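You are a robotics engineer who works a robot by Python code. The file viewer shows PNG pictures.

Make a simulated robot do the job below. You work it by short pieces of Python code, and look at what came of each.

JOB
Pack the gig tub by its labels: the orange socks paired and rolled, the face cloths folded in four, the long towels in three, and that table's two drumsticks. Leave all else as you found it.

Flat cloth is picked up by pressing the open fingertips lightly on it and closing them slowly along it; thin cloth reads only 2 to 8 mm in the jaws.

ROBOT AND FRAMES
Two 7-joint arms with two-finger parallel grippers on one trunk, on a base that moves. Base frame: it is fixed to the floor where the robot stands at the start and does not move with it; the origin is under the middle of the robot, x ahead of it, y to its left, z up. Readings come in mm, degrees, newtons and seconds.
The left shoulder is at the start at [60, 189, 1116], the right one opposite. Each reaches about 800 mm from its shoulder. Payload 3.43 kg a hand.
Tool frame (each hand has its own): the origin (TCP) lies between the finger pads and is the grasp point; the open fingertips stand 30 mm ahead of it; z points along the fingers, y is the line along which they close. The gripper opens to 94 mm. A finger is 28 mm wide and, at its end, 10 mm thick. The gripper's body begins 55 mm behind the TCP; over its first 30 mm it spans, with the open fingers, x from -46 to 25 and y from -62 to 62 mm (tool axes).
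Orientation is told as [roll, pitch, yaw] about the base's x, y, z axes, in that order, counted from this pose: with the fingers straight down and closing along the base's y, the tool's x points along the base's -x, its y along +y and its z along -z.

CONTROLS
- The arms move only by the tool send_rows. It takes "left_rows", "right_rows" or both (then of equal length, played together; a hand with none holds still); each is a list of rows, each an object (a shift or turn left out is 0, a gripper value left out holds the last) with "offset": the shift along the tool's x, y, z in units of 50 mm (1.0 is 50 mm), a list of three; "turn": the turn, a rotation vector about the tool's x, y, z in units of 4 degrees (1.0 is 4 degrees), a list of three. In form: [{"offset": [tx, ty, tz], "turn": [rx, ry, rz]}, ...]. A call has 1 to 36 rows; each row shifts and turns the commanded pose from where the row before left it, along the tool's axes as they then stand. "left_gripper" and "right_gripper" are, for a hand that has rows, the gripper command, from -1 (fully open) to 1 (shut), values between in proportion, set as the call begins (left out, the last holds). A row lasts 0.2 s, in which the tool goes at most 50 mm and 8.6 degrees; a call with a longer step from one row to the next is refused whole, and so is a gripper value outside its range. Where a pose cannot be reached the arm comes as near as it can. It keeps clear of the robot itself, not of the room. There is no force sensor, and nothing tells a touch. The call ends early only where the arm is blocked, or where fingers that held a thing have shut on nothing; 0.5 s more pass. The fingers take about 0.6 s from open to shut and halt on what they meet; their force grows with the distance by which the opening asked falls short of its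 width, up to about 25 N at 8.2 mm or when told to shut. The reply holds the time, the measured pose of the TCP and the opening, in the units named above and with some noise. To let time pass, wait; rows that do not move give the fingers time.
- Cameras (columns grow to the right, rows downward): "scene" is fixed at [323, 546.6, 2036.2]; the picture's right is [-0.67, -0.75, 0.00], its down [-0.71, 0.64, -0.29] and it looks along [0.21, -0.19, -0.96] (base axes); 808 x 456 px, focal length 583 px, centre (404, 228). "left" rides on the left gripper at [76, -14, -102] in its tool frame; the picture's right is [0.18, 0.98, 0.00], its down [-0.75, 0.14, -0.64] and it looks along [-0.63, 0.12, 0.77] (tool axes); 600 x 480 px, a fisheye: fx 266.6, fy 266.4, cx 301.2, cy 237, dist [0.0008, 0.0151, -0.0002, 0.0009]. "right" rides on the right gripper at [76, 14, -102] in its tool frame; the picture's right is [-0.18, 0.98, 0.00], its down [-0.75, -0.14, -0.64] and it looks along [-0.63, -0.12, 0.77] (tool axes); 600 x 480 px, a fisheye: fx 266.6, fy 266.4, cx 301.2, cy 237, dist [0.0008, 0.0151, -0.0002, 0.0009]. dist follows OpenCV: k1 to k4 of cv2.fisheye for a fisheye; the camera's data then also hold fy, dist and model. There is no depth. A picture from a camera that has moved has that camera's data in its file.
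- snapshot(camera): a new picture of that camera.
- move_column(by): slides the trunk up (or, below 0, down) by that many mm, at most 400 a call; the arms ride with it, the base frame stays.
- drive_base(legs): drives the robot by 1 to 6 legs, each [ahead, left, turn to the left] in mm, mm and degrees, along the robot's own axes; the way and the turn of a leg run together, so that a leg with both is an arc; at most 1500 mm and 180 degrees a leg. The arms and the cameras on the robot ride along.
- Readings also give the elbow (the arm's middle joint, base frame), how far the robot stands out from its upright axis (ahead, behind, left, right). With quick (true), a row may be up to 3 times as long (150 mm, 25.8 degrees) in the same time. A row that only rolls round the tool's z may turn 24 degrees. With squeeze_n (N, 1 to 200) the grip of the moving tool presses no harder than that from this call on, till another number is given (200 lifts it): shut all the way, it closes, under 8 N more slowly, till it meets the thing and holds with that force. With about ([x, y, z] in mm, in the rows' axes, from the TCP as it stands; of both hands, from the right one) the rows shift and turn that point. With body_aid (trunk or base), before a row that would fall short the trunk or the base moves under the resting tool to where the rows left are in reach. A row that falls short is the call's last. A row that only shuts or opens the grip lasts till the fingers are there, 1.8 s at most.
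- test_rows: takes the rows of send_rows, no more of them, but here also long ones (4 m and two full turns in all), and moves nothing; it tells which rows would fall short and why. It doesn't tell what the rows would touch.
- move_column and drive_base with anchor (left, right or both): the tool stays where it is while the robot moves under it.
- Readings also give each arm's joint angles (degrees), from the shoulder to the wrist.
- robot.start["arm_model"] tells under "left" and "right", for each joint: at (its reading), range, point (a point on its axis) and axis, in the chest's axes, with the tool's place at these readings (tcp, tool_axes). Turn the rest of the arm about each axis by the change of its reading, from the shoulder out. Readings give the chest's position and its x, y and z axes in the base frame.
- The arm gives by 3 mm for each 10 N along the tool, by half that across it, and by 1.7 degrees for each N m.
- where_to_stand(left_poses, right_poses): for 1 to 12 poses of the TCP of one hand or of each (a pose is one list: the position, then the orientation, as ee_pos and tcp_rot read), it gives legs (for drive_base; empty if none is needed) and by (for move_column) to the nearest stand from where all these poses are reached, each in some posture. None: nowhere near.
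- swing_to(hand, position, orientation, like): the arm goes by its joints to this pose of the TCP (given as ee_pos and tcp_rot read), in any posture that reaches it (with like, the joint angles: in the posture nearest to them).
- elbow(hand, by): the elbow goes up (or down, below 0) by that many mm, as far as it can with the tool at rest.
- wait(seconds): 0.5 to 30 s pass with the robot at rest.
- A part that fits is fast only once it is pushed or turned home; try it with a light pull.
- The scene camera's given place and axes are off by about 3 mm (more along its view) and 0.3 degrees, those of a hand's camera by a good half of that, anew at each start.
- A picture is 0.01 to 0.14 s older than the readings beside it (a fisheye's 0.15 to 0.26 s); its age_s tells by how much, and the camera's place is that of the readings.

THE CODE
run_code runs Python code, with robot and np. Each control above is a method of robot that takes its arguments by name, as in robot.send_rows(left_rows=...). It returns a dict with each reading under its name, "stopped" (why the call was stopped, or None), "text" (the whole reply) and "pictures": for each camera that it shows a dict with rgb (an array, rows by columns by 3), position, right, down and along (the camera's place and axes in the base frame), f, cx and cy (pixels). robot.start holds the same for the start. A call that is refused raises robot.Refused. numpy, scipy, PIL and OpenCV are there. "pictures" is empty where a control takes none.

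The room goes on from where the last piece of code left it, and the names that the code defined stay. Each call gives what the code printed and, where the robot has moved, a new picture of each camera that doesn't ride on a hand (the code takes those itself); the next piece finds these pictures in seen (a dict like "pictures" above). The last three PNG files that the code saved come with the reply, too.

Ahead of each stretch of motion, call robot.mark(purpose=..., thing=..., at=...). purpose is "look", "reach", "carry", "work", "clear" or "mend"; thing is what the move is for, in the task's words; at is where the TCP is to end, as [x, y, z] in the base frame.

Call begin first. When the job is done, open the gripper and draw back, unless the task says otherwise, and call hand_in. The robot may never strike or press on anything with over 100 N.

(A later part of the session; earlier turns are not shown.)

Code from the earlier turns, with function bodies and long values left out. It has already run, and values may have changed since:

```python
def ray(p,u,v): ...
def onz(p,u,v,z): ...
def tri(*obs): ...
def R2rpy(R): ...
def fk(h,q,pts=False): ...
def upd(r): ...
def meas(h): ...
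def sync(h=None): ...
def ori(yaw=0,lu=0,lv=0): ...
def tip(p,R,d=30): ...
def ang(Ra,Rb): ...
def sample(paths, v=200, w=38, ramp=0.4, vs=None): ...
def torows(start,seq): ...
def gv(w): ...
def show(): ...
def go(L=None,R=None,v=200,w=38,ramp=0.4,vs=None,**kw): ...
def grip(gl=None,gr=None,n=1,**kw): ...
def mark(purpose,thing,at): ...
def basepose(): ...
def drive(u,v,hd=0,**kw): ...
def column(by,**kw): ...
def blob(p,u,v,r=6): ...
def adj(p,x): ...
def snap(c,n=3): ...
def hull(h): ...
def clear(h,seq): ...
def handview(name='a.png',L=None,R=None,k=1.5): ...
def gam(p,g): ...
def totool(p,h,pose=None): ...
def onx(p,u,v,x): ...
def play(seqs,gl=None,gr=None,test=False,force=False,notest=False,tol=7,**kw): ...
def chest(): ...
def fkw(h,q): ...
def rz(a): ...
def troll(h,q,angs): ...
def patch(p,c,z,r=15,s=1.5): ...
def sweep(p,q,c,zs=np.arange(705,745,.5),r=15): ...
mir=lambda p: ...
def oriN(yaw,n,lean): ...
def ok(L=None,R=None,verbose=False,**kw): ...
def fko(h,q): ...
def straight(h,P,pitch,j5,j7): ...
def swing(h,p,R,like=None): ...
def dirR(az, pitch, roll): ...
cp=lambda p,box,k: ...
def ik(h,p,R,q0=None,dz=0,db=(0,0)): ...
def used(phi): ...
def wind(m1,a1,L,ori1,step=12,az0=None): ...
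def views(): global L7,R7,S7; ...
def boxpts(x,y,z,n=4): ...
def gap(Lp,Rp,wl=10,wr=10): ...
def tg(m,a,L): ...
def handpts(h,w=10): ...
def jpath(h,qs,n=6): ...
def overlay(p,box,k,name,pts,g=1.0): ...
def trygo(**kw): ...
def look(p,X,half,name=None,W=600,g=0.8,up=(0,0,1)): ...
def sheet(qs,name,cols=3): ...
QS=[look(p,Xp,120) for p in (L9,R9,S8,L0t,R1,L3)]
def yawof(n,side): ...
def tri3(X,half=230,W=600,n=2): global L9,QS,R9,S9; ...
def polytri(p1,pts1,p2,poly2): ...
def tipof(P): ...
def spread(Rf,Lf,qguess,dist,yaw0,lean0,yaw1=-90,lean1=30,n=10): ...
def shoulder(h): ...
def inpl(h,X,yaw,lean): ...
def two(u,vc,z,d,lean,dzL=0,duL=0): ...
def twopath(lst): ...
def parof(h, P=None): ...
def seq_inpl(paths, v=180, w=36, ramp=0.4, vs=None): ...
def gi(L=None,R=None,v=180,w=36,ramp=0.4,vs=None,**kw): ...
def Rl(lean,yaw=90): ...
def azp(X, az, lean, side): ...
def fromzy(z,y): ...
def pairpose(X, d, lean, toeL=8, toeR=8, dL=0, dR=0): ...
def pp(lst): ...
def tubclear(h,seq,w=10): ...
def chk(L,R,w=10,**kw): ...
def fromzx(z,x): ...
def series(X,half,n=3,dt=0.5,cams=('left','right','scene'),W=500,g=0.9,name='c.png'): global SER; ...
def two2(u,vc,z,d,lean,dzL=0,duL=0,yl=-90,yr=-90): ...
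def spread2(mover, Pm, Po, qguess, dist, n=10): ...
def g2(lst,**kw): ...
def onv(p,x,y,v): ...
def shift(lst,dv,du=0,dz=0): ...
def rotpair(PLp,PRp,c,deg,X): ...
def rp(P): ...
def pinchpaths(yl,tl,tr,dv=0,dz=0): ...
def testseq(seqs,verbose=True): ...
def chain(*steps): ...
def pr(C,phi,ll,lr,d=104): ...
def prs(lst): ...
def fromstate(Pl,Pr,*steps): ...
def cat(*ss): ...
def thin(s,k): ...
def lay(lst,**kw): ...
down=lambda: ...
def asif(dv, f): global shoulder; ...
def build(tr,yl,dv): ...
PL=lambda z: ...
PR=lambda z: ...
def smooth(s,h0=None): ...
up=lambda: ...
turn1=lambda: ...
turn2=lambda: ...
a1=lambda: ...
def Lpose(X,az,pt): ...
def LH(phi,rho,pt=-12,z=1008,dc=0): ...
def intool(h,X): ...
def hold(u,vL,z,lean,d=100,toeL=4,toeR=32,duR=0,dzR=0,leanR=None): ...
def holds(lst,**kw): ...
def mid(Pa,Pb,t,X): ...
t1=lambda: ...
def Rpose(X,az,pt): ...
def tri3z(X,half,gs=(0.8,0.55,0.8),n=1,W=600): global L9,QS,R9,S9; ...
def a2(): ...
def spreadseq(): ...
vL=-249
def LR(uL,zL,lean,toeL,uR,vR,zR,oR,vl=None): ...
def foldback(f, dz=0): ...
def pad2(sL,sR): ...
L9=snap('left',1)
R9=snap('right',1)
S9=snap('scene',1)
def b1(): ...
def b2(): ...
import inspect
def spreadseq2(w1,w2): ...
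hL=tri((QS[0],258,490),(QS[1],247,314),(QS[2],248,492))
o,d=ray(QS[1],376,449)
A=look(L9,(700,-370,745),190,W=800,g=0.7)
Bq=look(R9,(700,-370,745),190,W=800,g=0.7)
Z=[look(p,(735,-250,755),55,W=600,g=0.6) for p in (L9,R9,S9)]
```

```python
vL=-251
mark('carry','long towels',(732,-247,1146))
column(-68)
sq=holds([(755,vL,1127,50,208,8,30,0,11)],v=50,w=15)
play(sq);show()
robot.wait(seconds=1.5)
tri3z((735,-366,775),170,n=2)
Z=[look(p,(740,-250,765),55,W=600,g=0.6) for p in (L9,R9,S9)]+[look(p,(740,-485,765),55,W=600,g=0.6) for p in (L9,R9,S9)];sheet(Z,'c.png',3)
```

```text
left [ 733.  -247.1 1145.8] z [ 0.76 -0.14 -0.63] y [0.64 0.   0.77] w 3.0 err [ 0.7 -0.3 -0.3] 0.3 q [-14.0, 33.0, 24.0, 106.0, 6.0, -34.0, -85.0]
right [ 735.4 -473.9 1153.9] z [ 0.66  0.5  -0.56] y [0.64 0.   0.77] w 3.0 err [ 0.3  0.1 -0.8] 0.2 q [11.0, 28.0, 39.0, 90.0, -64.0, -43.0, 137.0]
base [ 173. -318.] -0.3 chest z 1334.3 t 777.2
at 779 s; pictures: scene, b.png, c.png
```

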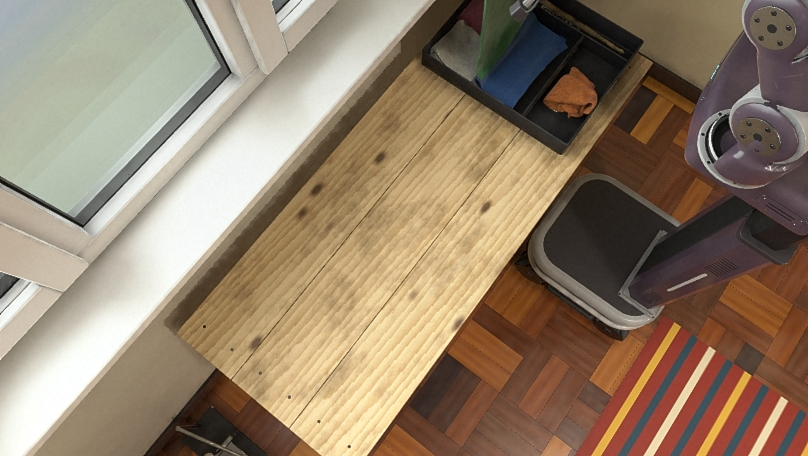

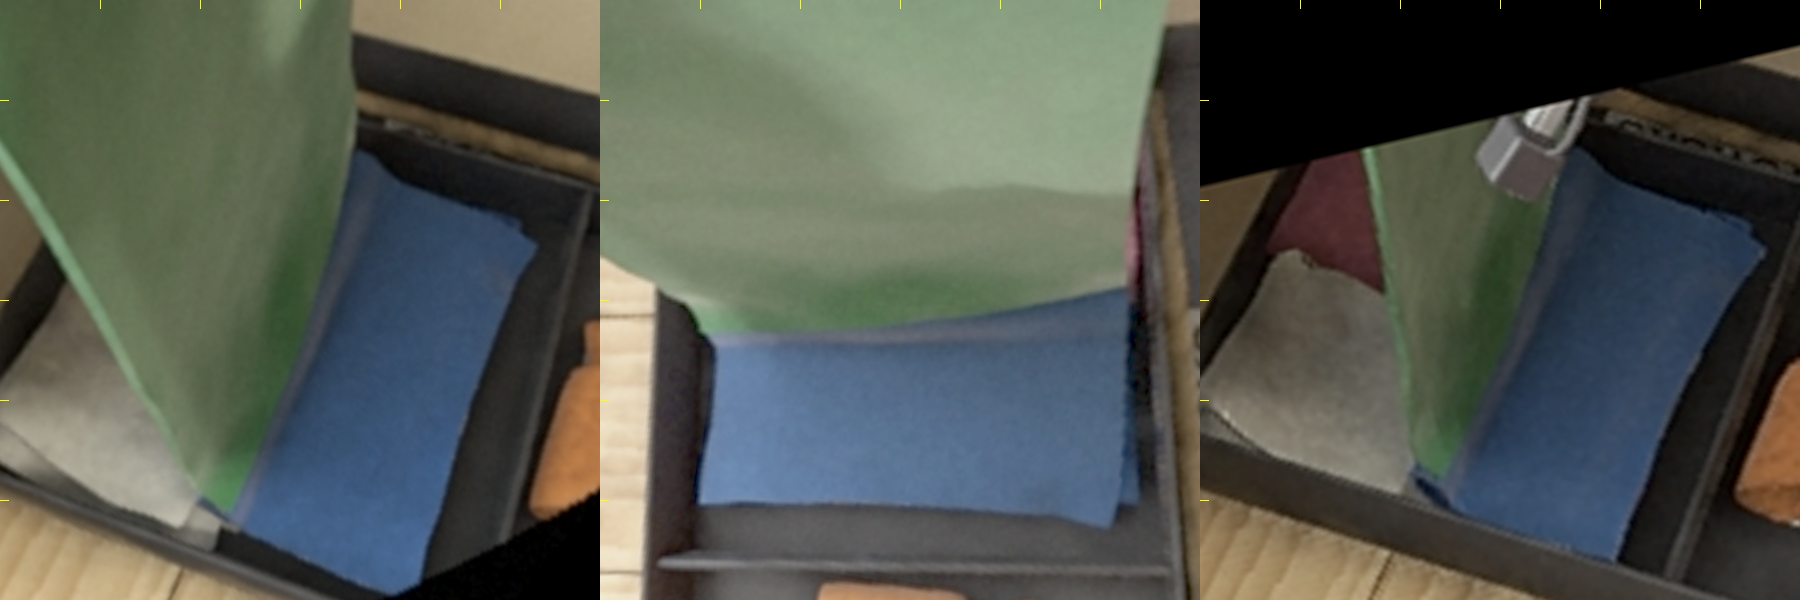

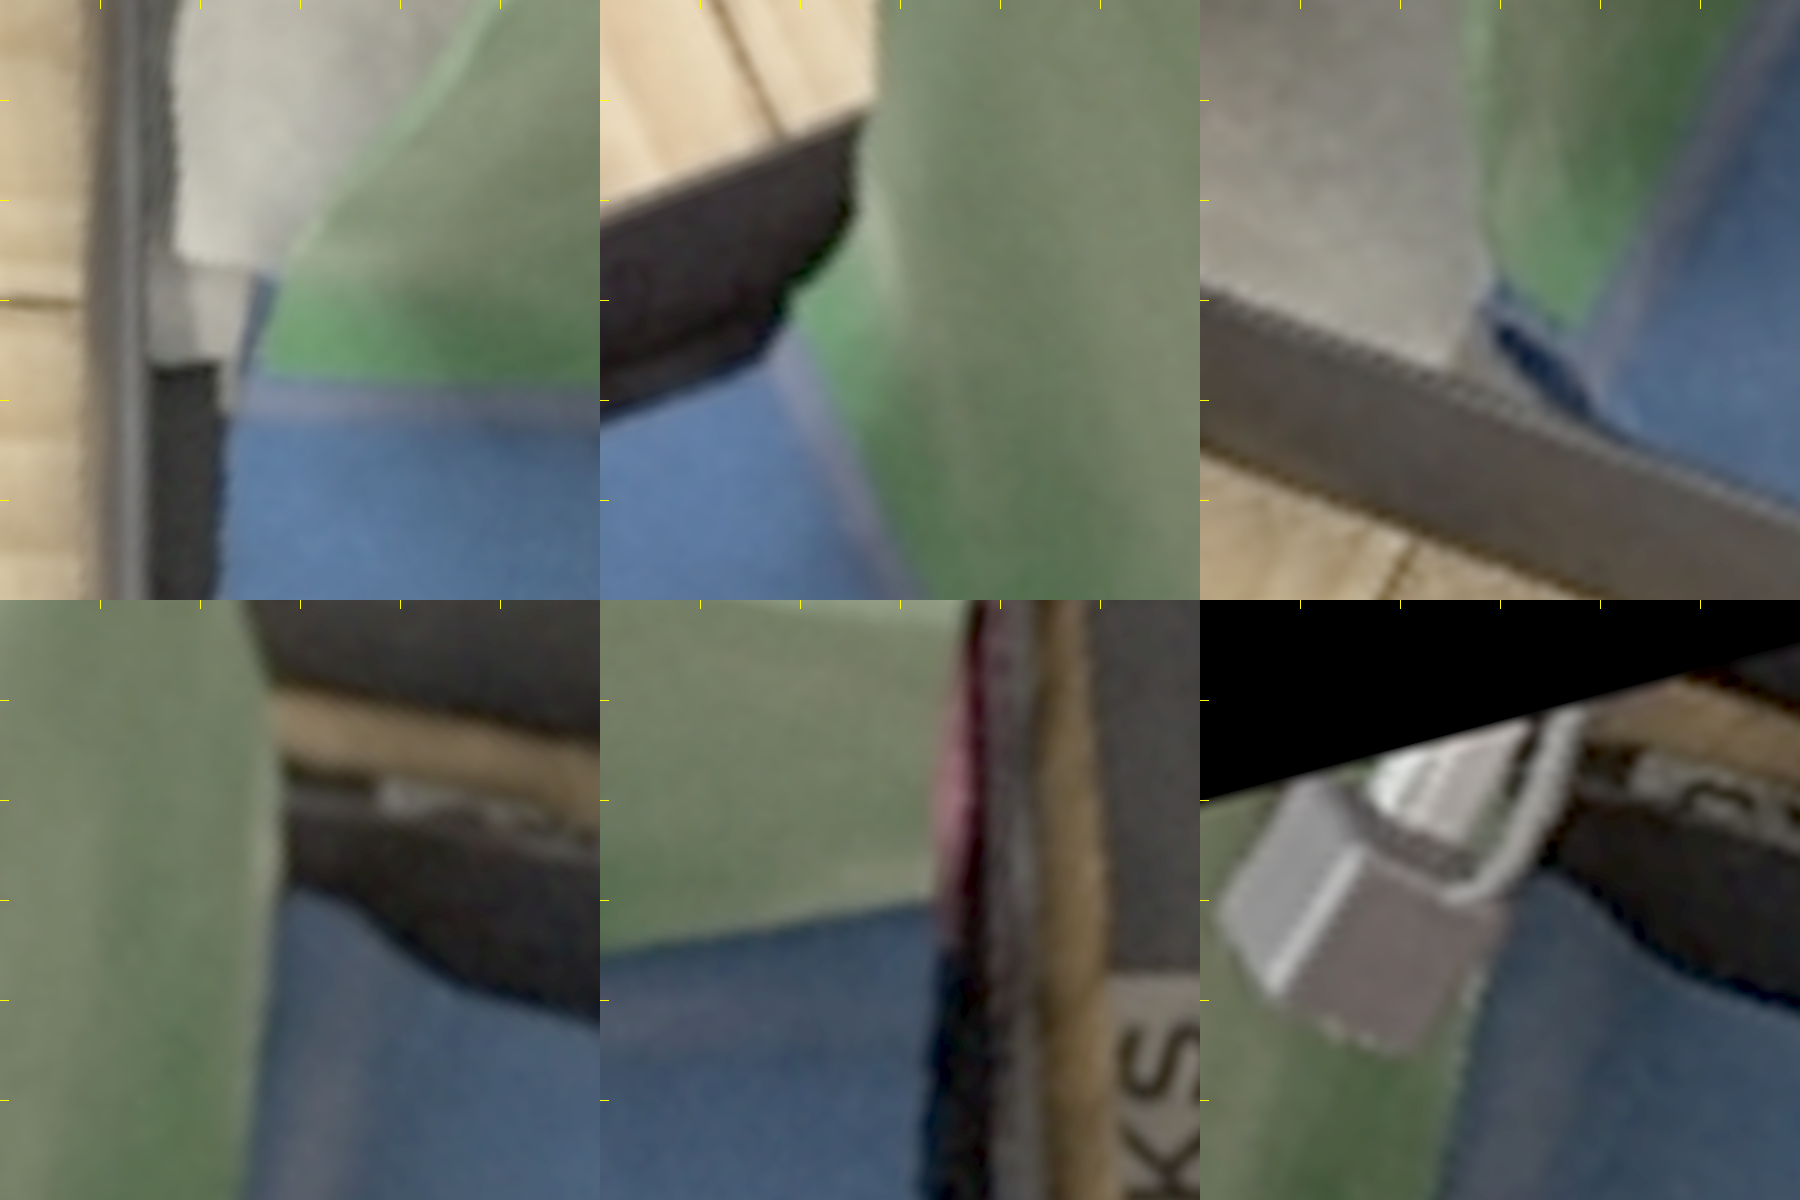

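```python
print('hemL',tri((Z[0],262,372),(Z[1],190,296),(Z[2],378,332)))
print('kinkL',tri((Z[0],300,255),(Z[1],258,215),(Z[2],290,250)))
print('hemR',tri((Z[3],282,270),(Z[4],335,300)))
print('blue top R',polytri(Z[3],[(300,290),(340,303),(400,350),(450,385)],Z[4],[(335,300),(332,400),(325,500),(320,600)]))
polytri(QS[1],[(200,333),(300,326),(400,310),(480,296)],QS[0],[(232,517),(260,450),(290,380),(315,290),(340,200),(355,140)])
```

```text
hemL (array([ 722.7, -243.5,  772.5]), [3.2, 2.1, 1.6])
kinkL (array([ 738.7, -243.6,  792.5]), [3.7, 4.0, 0.4])
hemR (array([ 742.7, -491.5,  764. ]), [2.4, 2.4])
(300, 290) (array([ 741.5, -491.8,  759.1]), [0.3, 0.3]) [335. 300.]
(340, 303) (array([ 734.1, -491.7,  757.9]), [0.1, 0.1]) [334. 338.]
(400, 350) (array([ 722.3, -491.8,  747.1]), [0.0, 0.0]) [331. 410.]
(450, 385) (array([ 712.4, -491.5,  739.8]), [0.1, 0.1]) [327. 467.]
blue top R [[ 741.5 -491.8  759.1]
 [ 734.1 -491.7  757.9]
 [ 722.3 -491.8  747.1]
 [ 712.4 -491.5  739.8]]
(200, 333) (array([ 718.9, -309.7,  783.1]), [2.3, 2.3]) [286. 389.]
(300, 326) (array([ 734.6, -349.2,  691.5]), [1.4, 1.4]) [289. 382.]
(400, 310) (array([ 747.3, -412.9,  657.9]), [0.0, 0.0]) [307. 318.]
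(480, 296) (array([ 751.5, -467. ,  677.5]), [0.0, 0.0]) [328. 242.]
at 779 s; pictures: none, as the robot has not moved
```

```python
mark('mend','long towels',(745,-247,1162))
play(holds([(768,vL,1143,50,208,8,30,0,9)],v=40,w=15));show()
robot.wait(seconds=2)
tri3z((735,-366,775),170,n=2)
Z=[look(p,(750,-250,785),55,W=600,g=0.6) for p in (L9,R9,S9)]+[look(p,(750,-485,785),55,W=600,g=0.6) for p in (L9,R9,S9)];sheet(Z,'c.png',3)
```

```text
left [ 746.2 -247.2 1162.2] z [ 0.76 -0.14 -0.64] y [ 0.65 -0.    0.76] w 3.0 err [ 1.  -0.4  0.1] 0.2 q [-14.0, 32.0, 22.0, 104.0, 6.0, -29.0, -86.0]
right [ 748.9 -473.8 1168.5] z [ 0.66  0.5  -0.56] y [0.64 0.   0.77] w 3.0 err [ 0.8  0.2 -0.2] 0.2 q [10.0, 28.0, 36.0, 90.0, -67.0, -42.0, 141.0]
base [ 173. -318.] -0.3 chest z 1334.3 t 780.6
at 784 s; pictures: scene, b.png, c.png
```

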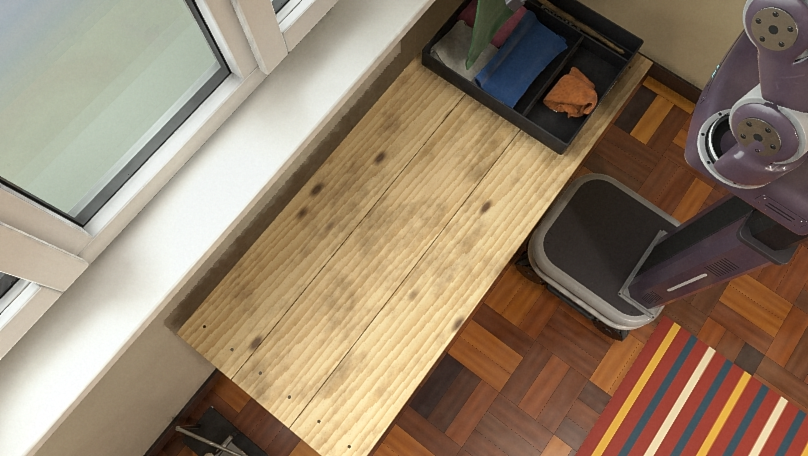

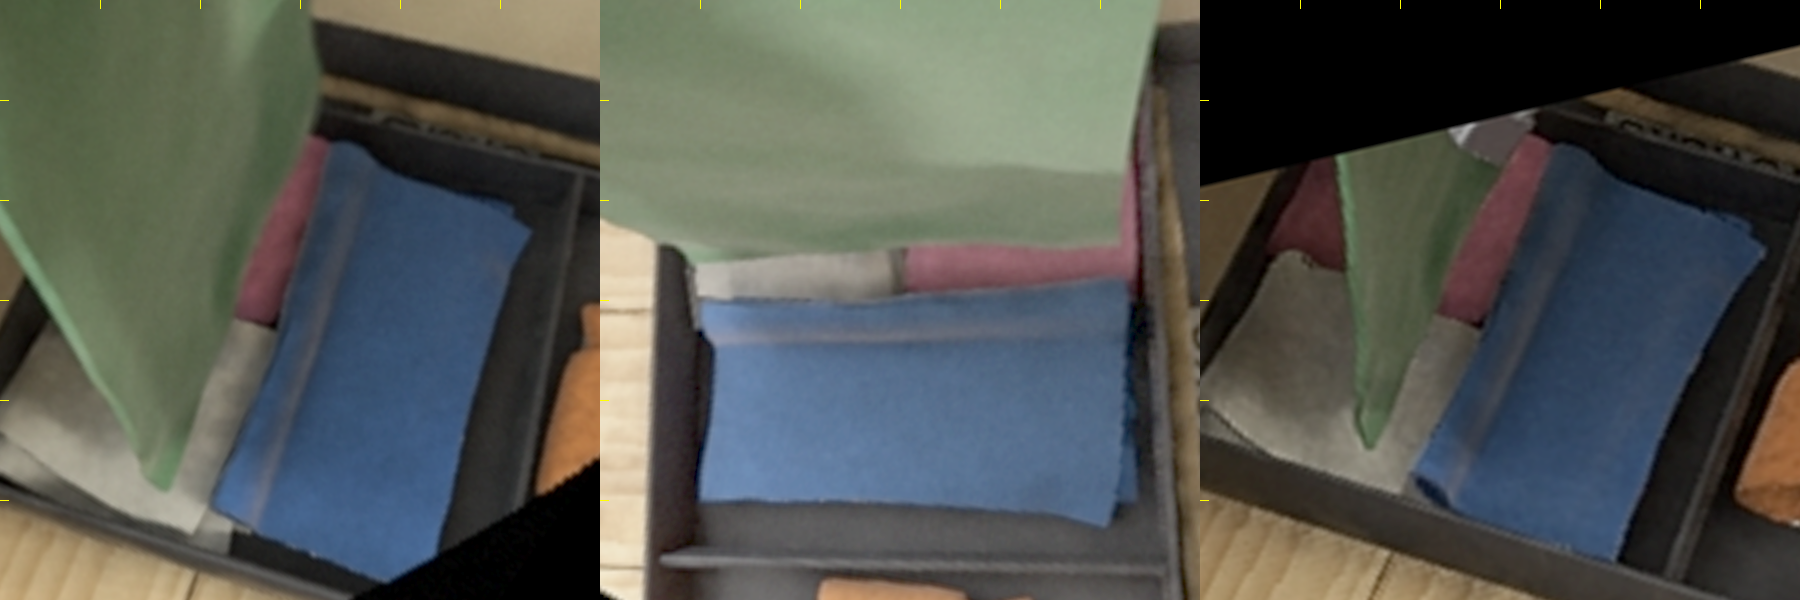

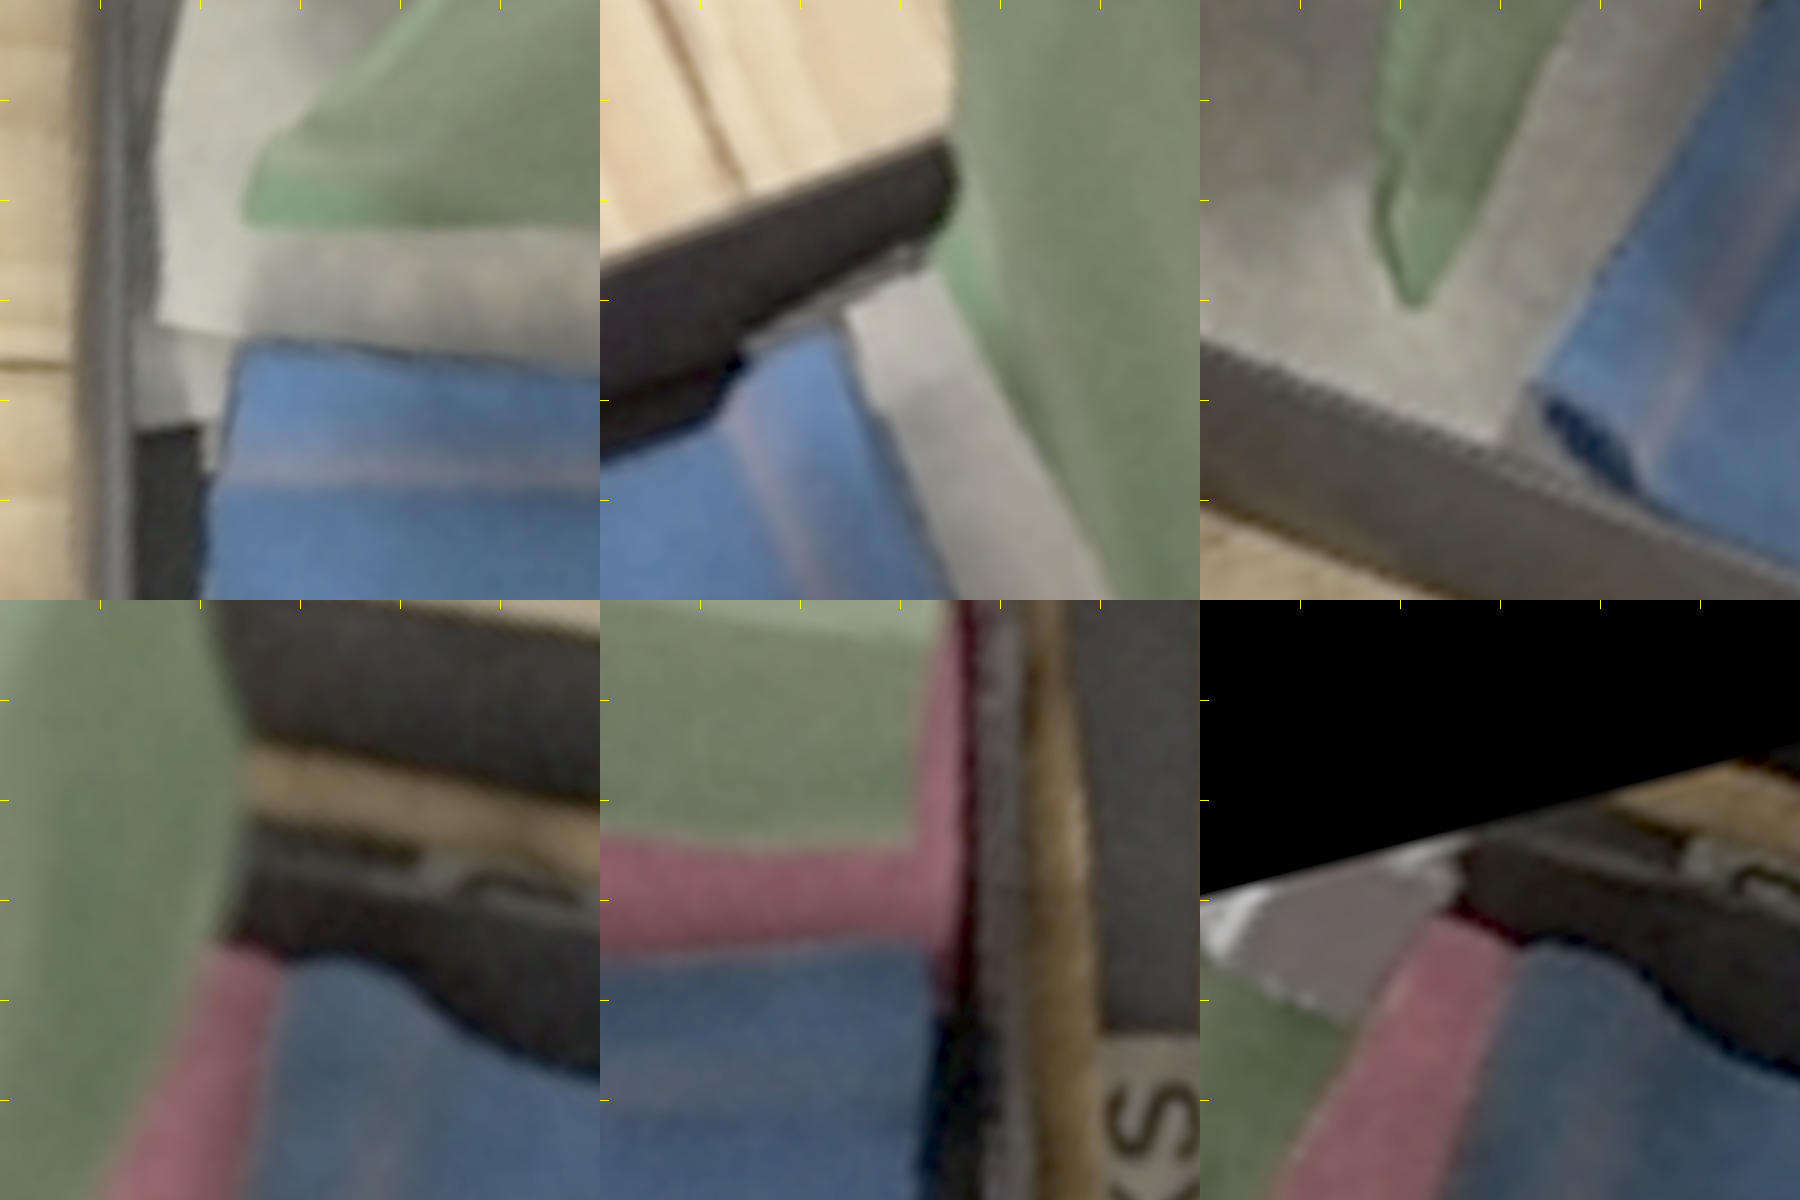

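```python
print('hemL',tri((Z[0],245,222),(Z[1],335,250),(Z[2],215,308)))
mark('work','long towels',(700,-247,1115))
play(holds([(763,vL,1122,50,208,8,30,0,9),(746,vL,1111,50,208,8,30,0,9),(722,vL,1096,49,208,8,30,0,9)],v=35,w=15));show()
robot.wait(seconds=0.6)
tri3z((735,-366,775),170,n=2)
Z=[look(p,(740,-250,775),55,W=600,g=0.6) for p in (L9,R9,S9)]+[look(p,(740,-485,775),55,W=600,g=0.6) for p in (L9,R9,S9)];sheet(Z,'c.png',3)
```

```text
hemL (array([ 762.8, -241.5,  783.6]), [2.2, 2.6, 1.4])
left [ 700.5 -247.1 1114.9] z [ 0.75 -0.14 -0.65] y [ 0.65 -0.    0.76] w 3.0 err [ 0.9 -0.3 -0.6] 0.2 q [-16.0, 34.0, 28.0, 108.0, 7.0, -40.0, -85.0]
right [ 702.7 -474.3 1121.4] z [ 0.65  0.5  -0.56] y [0.65 0.   0.76] w 3.0 err [ 0.3 -0.3 -0.6] 0.4 q [12.0, 28.0, 44.0, 93.0, -59.0, -47.0, 129.0]
base [ 173. -318.] -0.3 chest z 1334.3 t 786.7
at 788 s; pictures: scene, b.png, c.png
```

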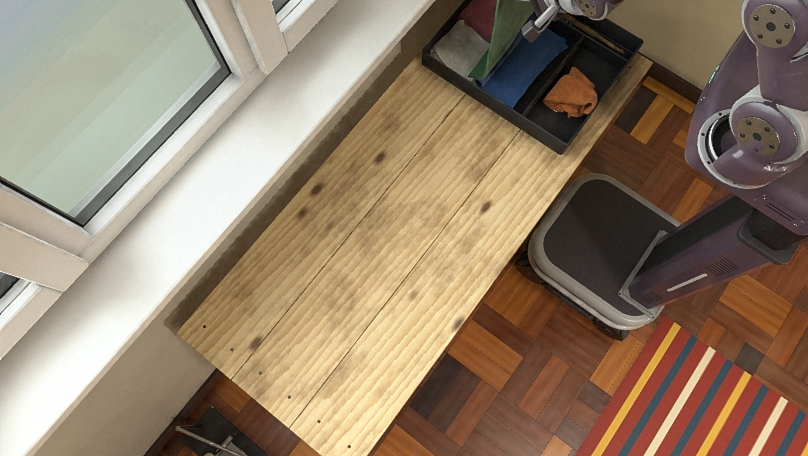

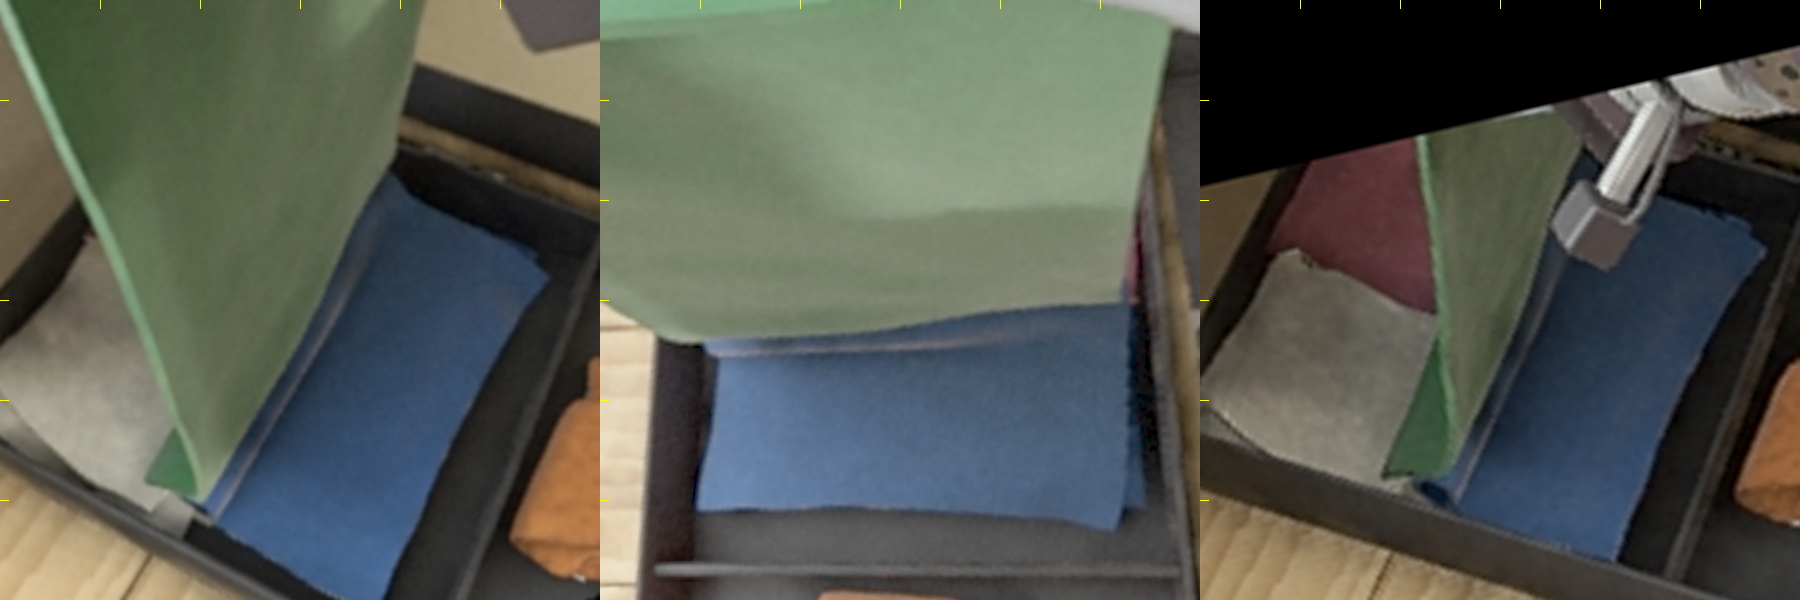

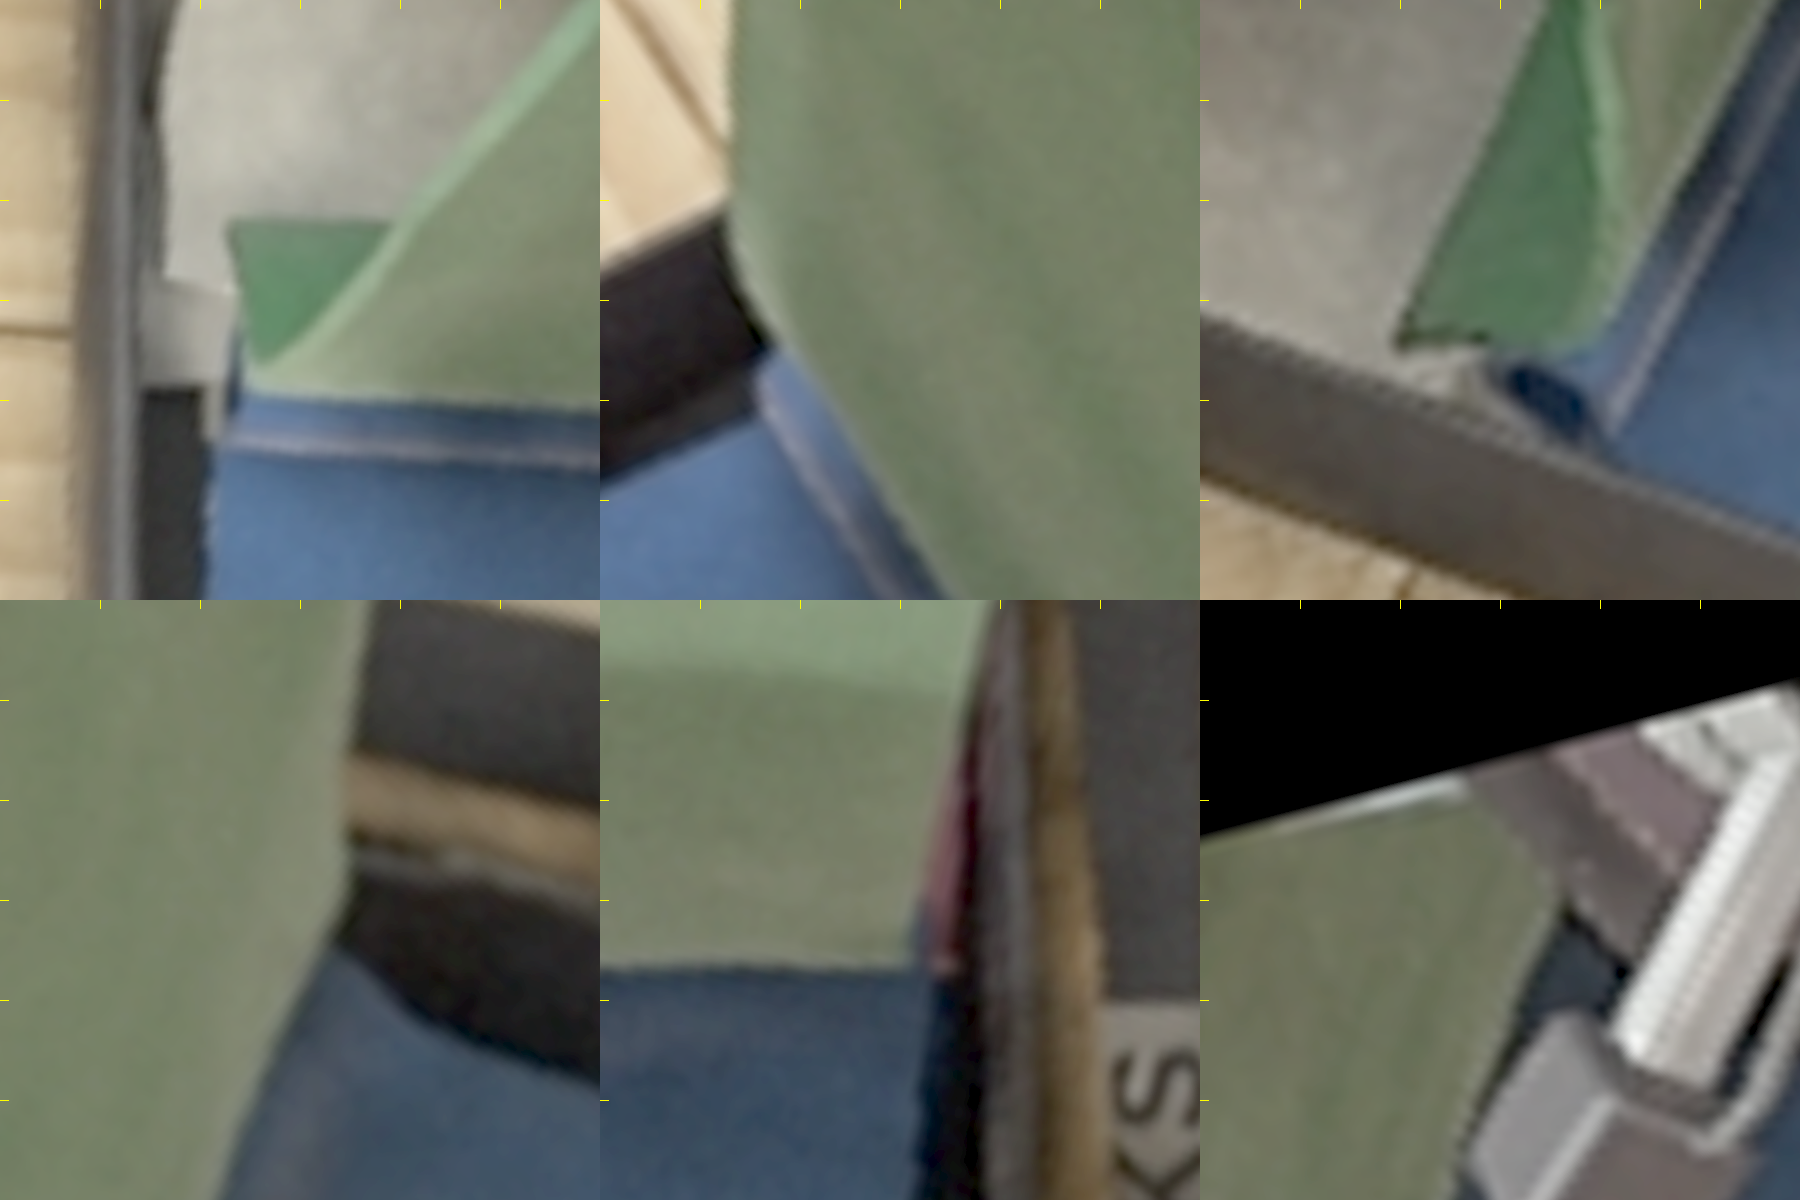

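```python
print('hemL',tri((Z[0],228,222),(Z[2],197,345)))
mark('work','long towels',(630,-247,1020))
sq=holds([(703,vL,1074,48,208,8,30,0,9),(675,vL,1039,46,208,8,30,0,9),(652,vL,1003,43,208,8,30,0,9)],v=55,w=15)
print(testseq(sq))
play(sq);show()
robot.wait(seconds=0.5)
tri3z((700,-366,775),170,n=2)
Z=[look(p,(700,-245,770),85,W=600,g=0.6) for p in (L9,R9,S9)];sheet(Z,'c.png',3)
```

```text
hemL (array([ 755.7, -237.7,  767.9]), [0.6, 0.6])
13 1 every row is in reach
True
left [ 633.2 -247.  1024.2] z [ 0.67 -0.14 -0.73] y [ 0.73 -0.    0.68] w 3.0 err [ 1.5 -0.2 -0.5] 0.2 q [-19.0, 43.0, 36.0, 107.0, 7.0, -50.0, -80.0]
right [ 634.6 -474.3 1029.8] z [ 0.6   0.5  -0.63] y [ 0.73 -0.    0.69] w 3.0 err [ 0.3 -0.3 -1.2] 0.4 q [14.0, 37.0, 52.0, 92.0, -53.0, -51.0, 117.0]
base [ 173. -318.] -0.3 chest z 1334.3 t 791.3
at 792 s; pictures: scene, b.png, c.png
```

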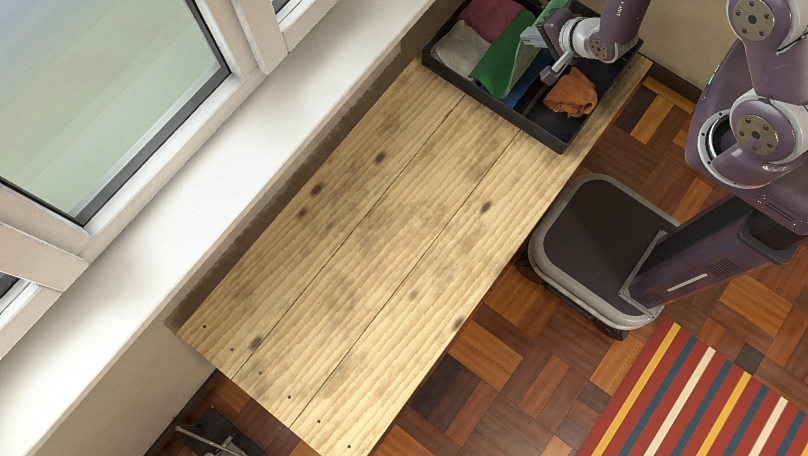

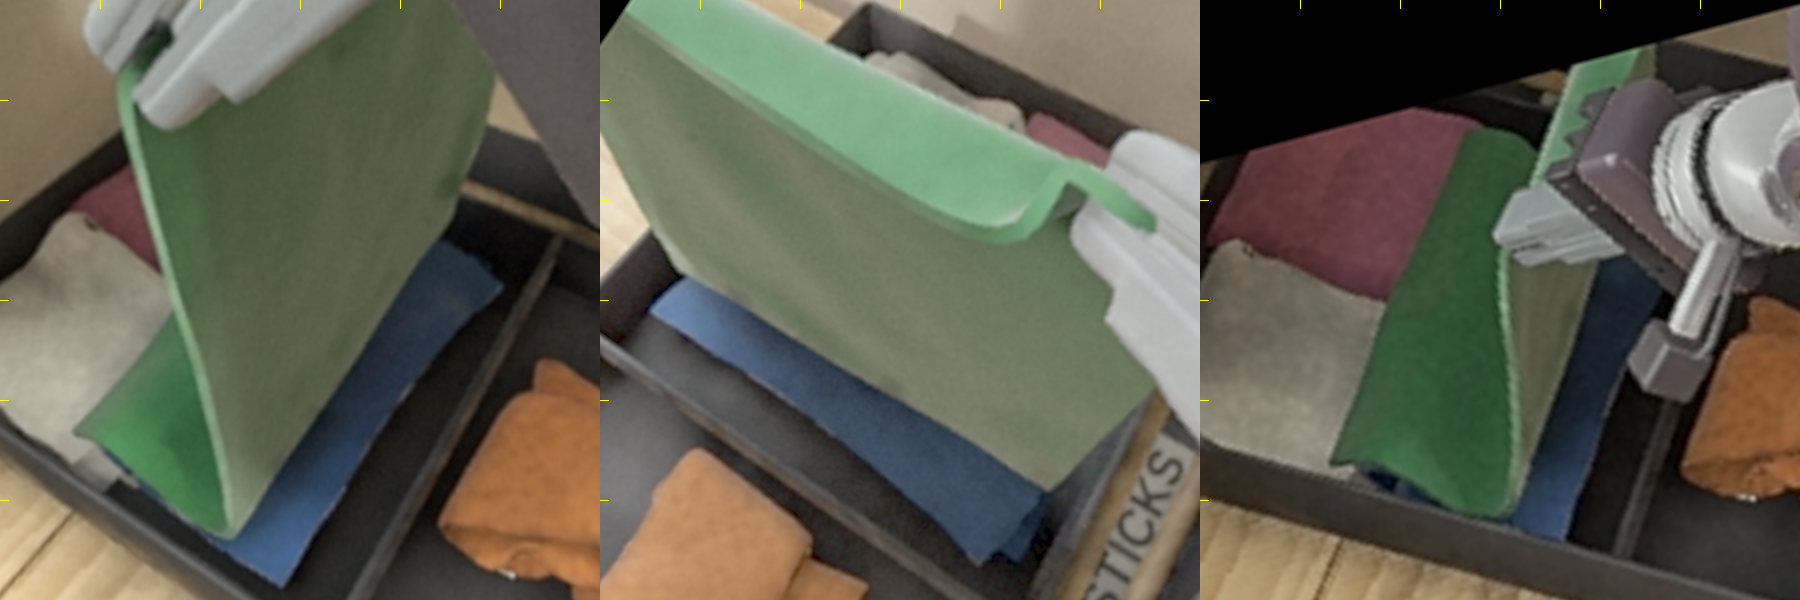

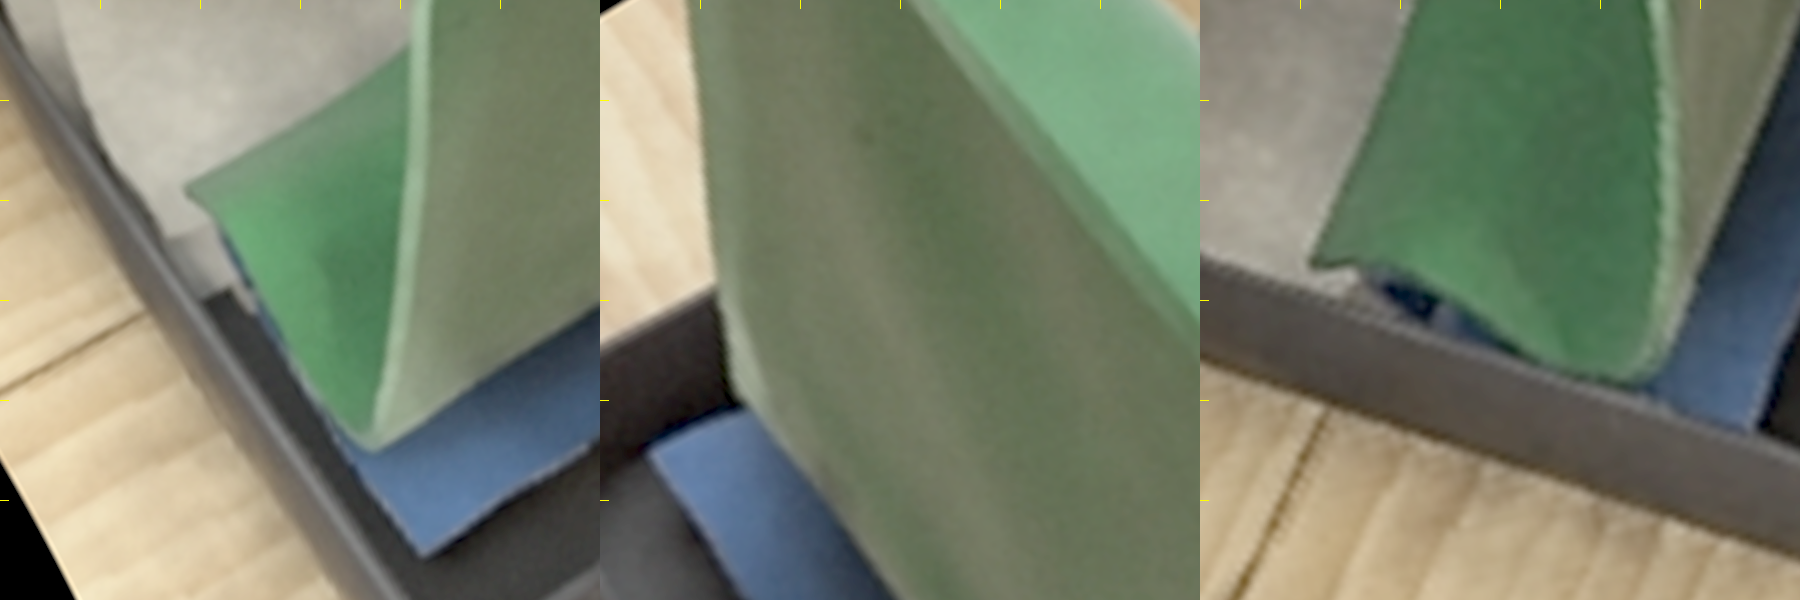

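```python
print('hemL',tri((Z[0],183,189),(Z[2],110,264)))
print('corner',tri((Z[0],375,447),(Z[2],455,372)))
mark('work','long towels',(740,-247,935))
sq=holds([(650,vL,981,42,208,8,30,0,9),(676,vL,960,41,208,8,30,0,9),(720,vL,935,40,208,8,30,0,9),(760,vL,908,40,208,8,30,0,9)],v=60,w=15)
print(testseq(sq))
play(sq);show()
robot.wait(seconds=0.5)
tri3z((690,-366,775),170,n=2)
Z=[look(p,(690,-245,775),90,W=600,g=0.6) for p in (L9,R9,S9)];sheet(Z,'c.png',3)
```

```text
hemL (array([ 755.2, -238.5,  763.9]), [1.6, 1.6])
corner (array([ 650.5, -237. ,  773.4]), [0.4, 0.4])
15 1 every row is in reach
True
left [ 742.2 -246.8  929.3] z [ 0.64 -0.14 -0.76] y [ 0.76 -0.    0.65] w 3.0 err [ 1.3 -0.  -1.5] 0.3 q [-13.0, 69.0, 25.0, 76.0, 1.0, -31.0, -81.0]
right [ 744.1 -474.   936. ] z [ 0.56  0.5  -0.66] y [0.77 0.   0.64] w 3.0 err [ 0.8 -0.  -0.9] 0.1 q [10.0, 69.0, 33.0, 63.0, -65.0, -41.0, 139.0]
base [ 173. -318.] -0.3 chest z 1334.3 t 795.6
at 797 s; pictures: scene, b.png, c.png
```

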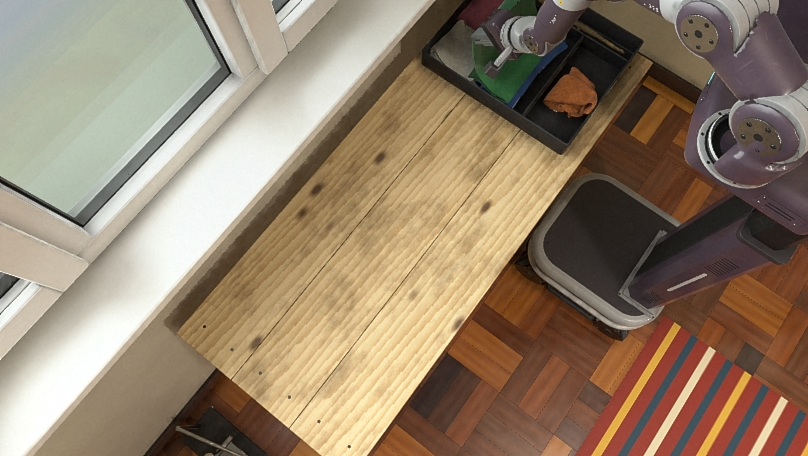

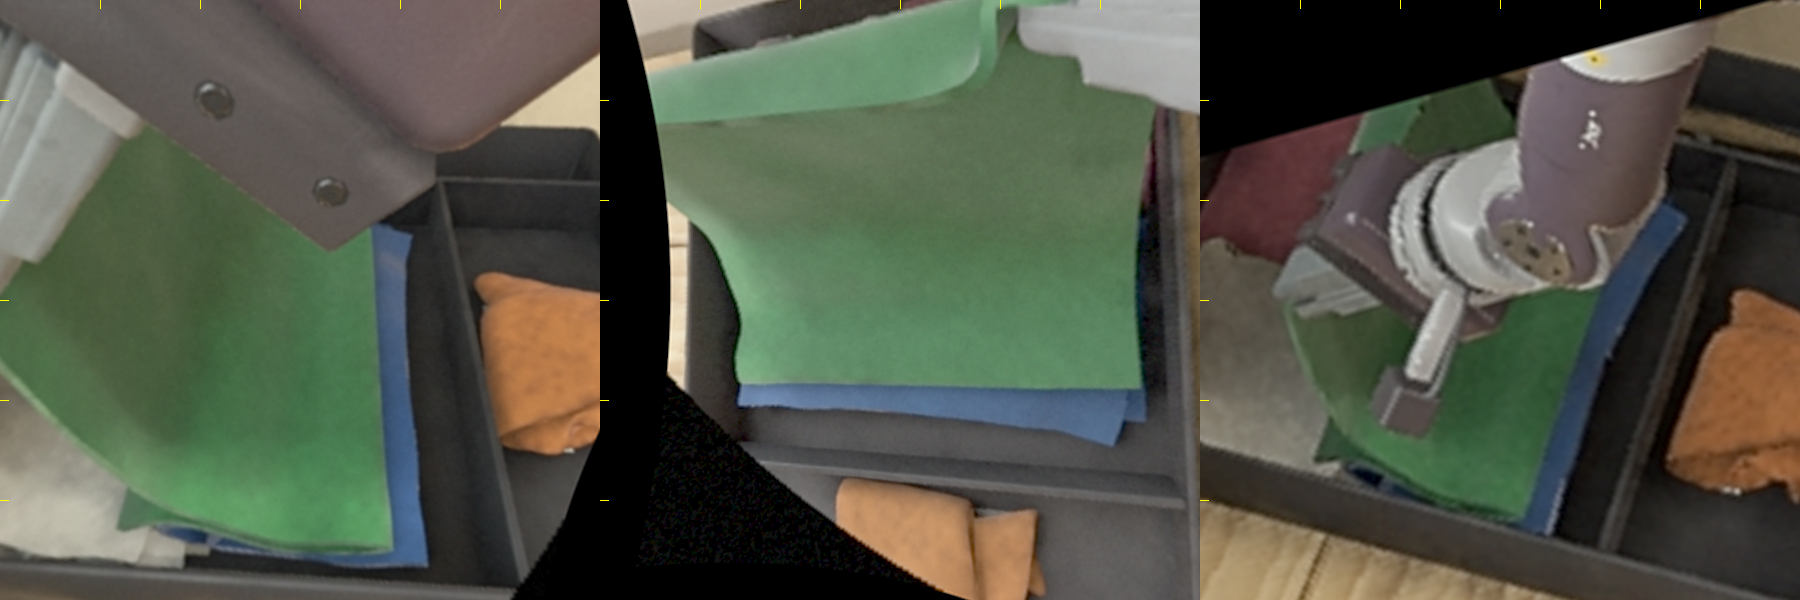

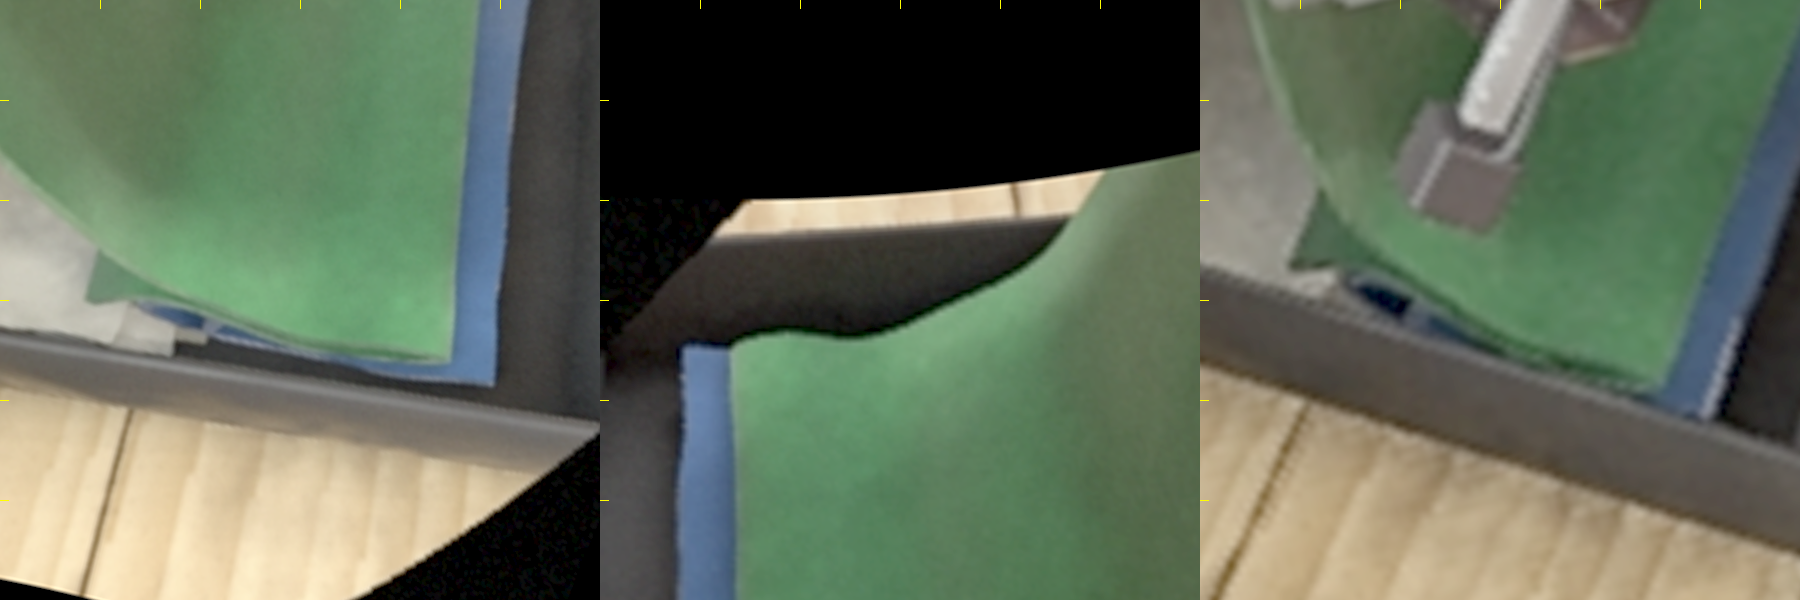

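```python
print('hemL',tri((Z[0],88,299),(Z[2],90,266)))
print('foldL',tri((Z[0],450,359),(Z[1],130,347),(Z[2],463,384)))
print('blueL',tri((Z[0],493,384),(Z[1],84,346),(Z[2],513,416)))
print('foldR',onz(QS[1],543,388,752).round(),onz(QS[1],543,388,748).round(),'blueR',onz(QS[1],515,444,740).round(),onz(QS[1],546,420,735).round())
print('fold L by right cam',onz(QS[1],140,383,752).round())
```

```text
hemL (array([ 753.7, -234.9,  773. ]), [0.3, 0.3])
foldL (array([ 638.5, -243.7,  755.2]), [3.1, 1.5, 2.1])
blueL (array([ 622.8, -239.7,  751.4]), [4.0, 0.9, 3.5])
foldR [ 643. -492.  752.] [ 642. -492.  748.] blueR [ 611. -479.  740.] [ 624. -495.  735.]
fold L by right cam [ 637. -241.  752.]
at 797 s; pictures: none, as the robot has not moved
```

```python
f=639
W=[LR(768,872,39,5,764,-459,881,(-86,35,31)),LR(738,826,36,2,731,-460,833,(-74,31,28)),LR(f+52,790,33,-2,f+44,-461,792,(-60,26,24)),LR(f+29,773,31,-4,f+19,-462,773,(-52,22,21))]
sq=sample({'left':[w[0] for w in W],'right':[w[1] for w in W]},vs=[70,70,65,40],w=22)
good=testseq(sq);print(tubclear('left',sq['left']),tubclear('right',sq['right']),min(gap(a,b,6,6) for a,b in zip(sq['left'],sq['right'])))
if good:
    mark('work','long towels',W[-1][0][0])
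    play(sq);show()
    robot.wait(seconds=0.5)
    tri3z((700,-366,775),170,n=2)
    handview('c.png',L9,R9)
```

```text
17 1 every row is in reach
{'left': 13} {} 106
left [ 654.1 -252.9  797.4] z [ 0.51  0.07 -0.85] y [0.86 0.   0.52] w 3.0 err [ 1.5  0.1 -1.3] 0.1 q [-24.0, 91.0, 21.0, 65.0, 34.0, -29.0, -100.0]
right [ 647.2 -472.4  797.8] z [ 0.37  0.36 -0.86] y [0.69 0.52 0.51] w 3.1 err [ 0.2  0.  -1.1] 0.4 q [6.0, 82.0, 42.0, 48.0, -62.0, -26.0, 109.0]
base [ 173. -318.] -0.3 chest z 1335.5 t 800.4
at 801 s; pictures: scene, b.png, c.png
```

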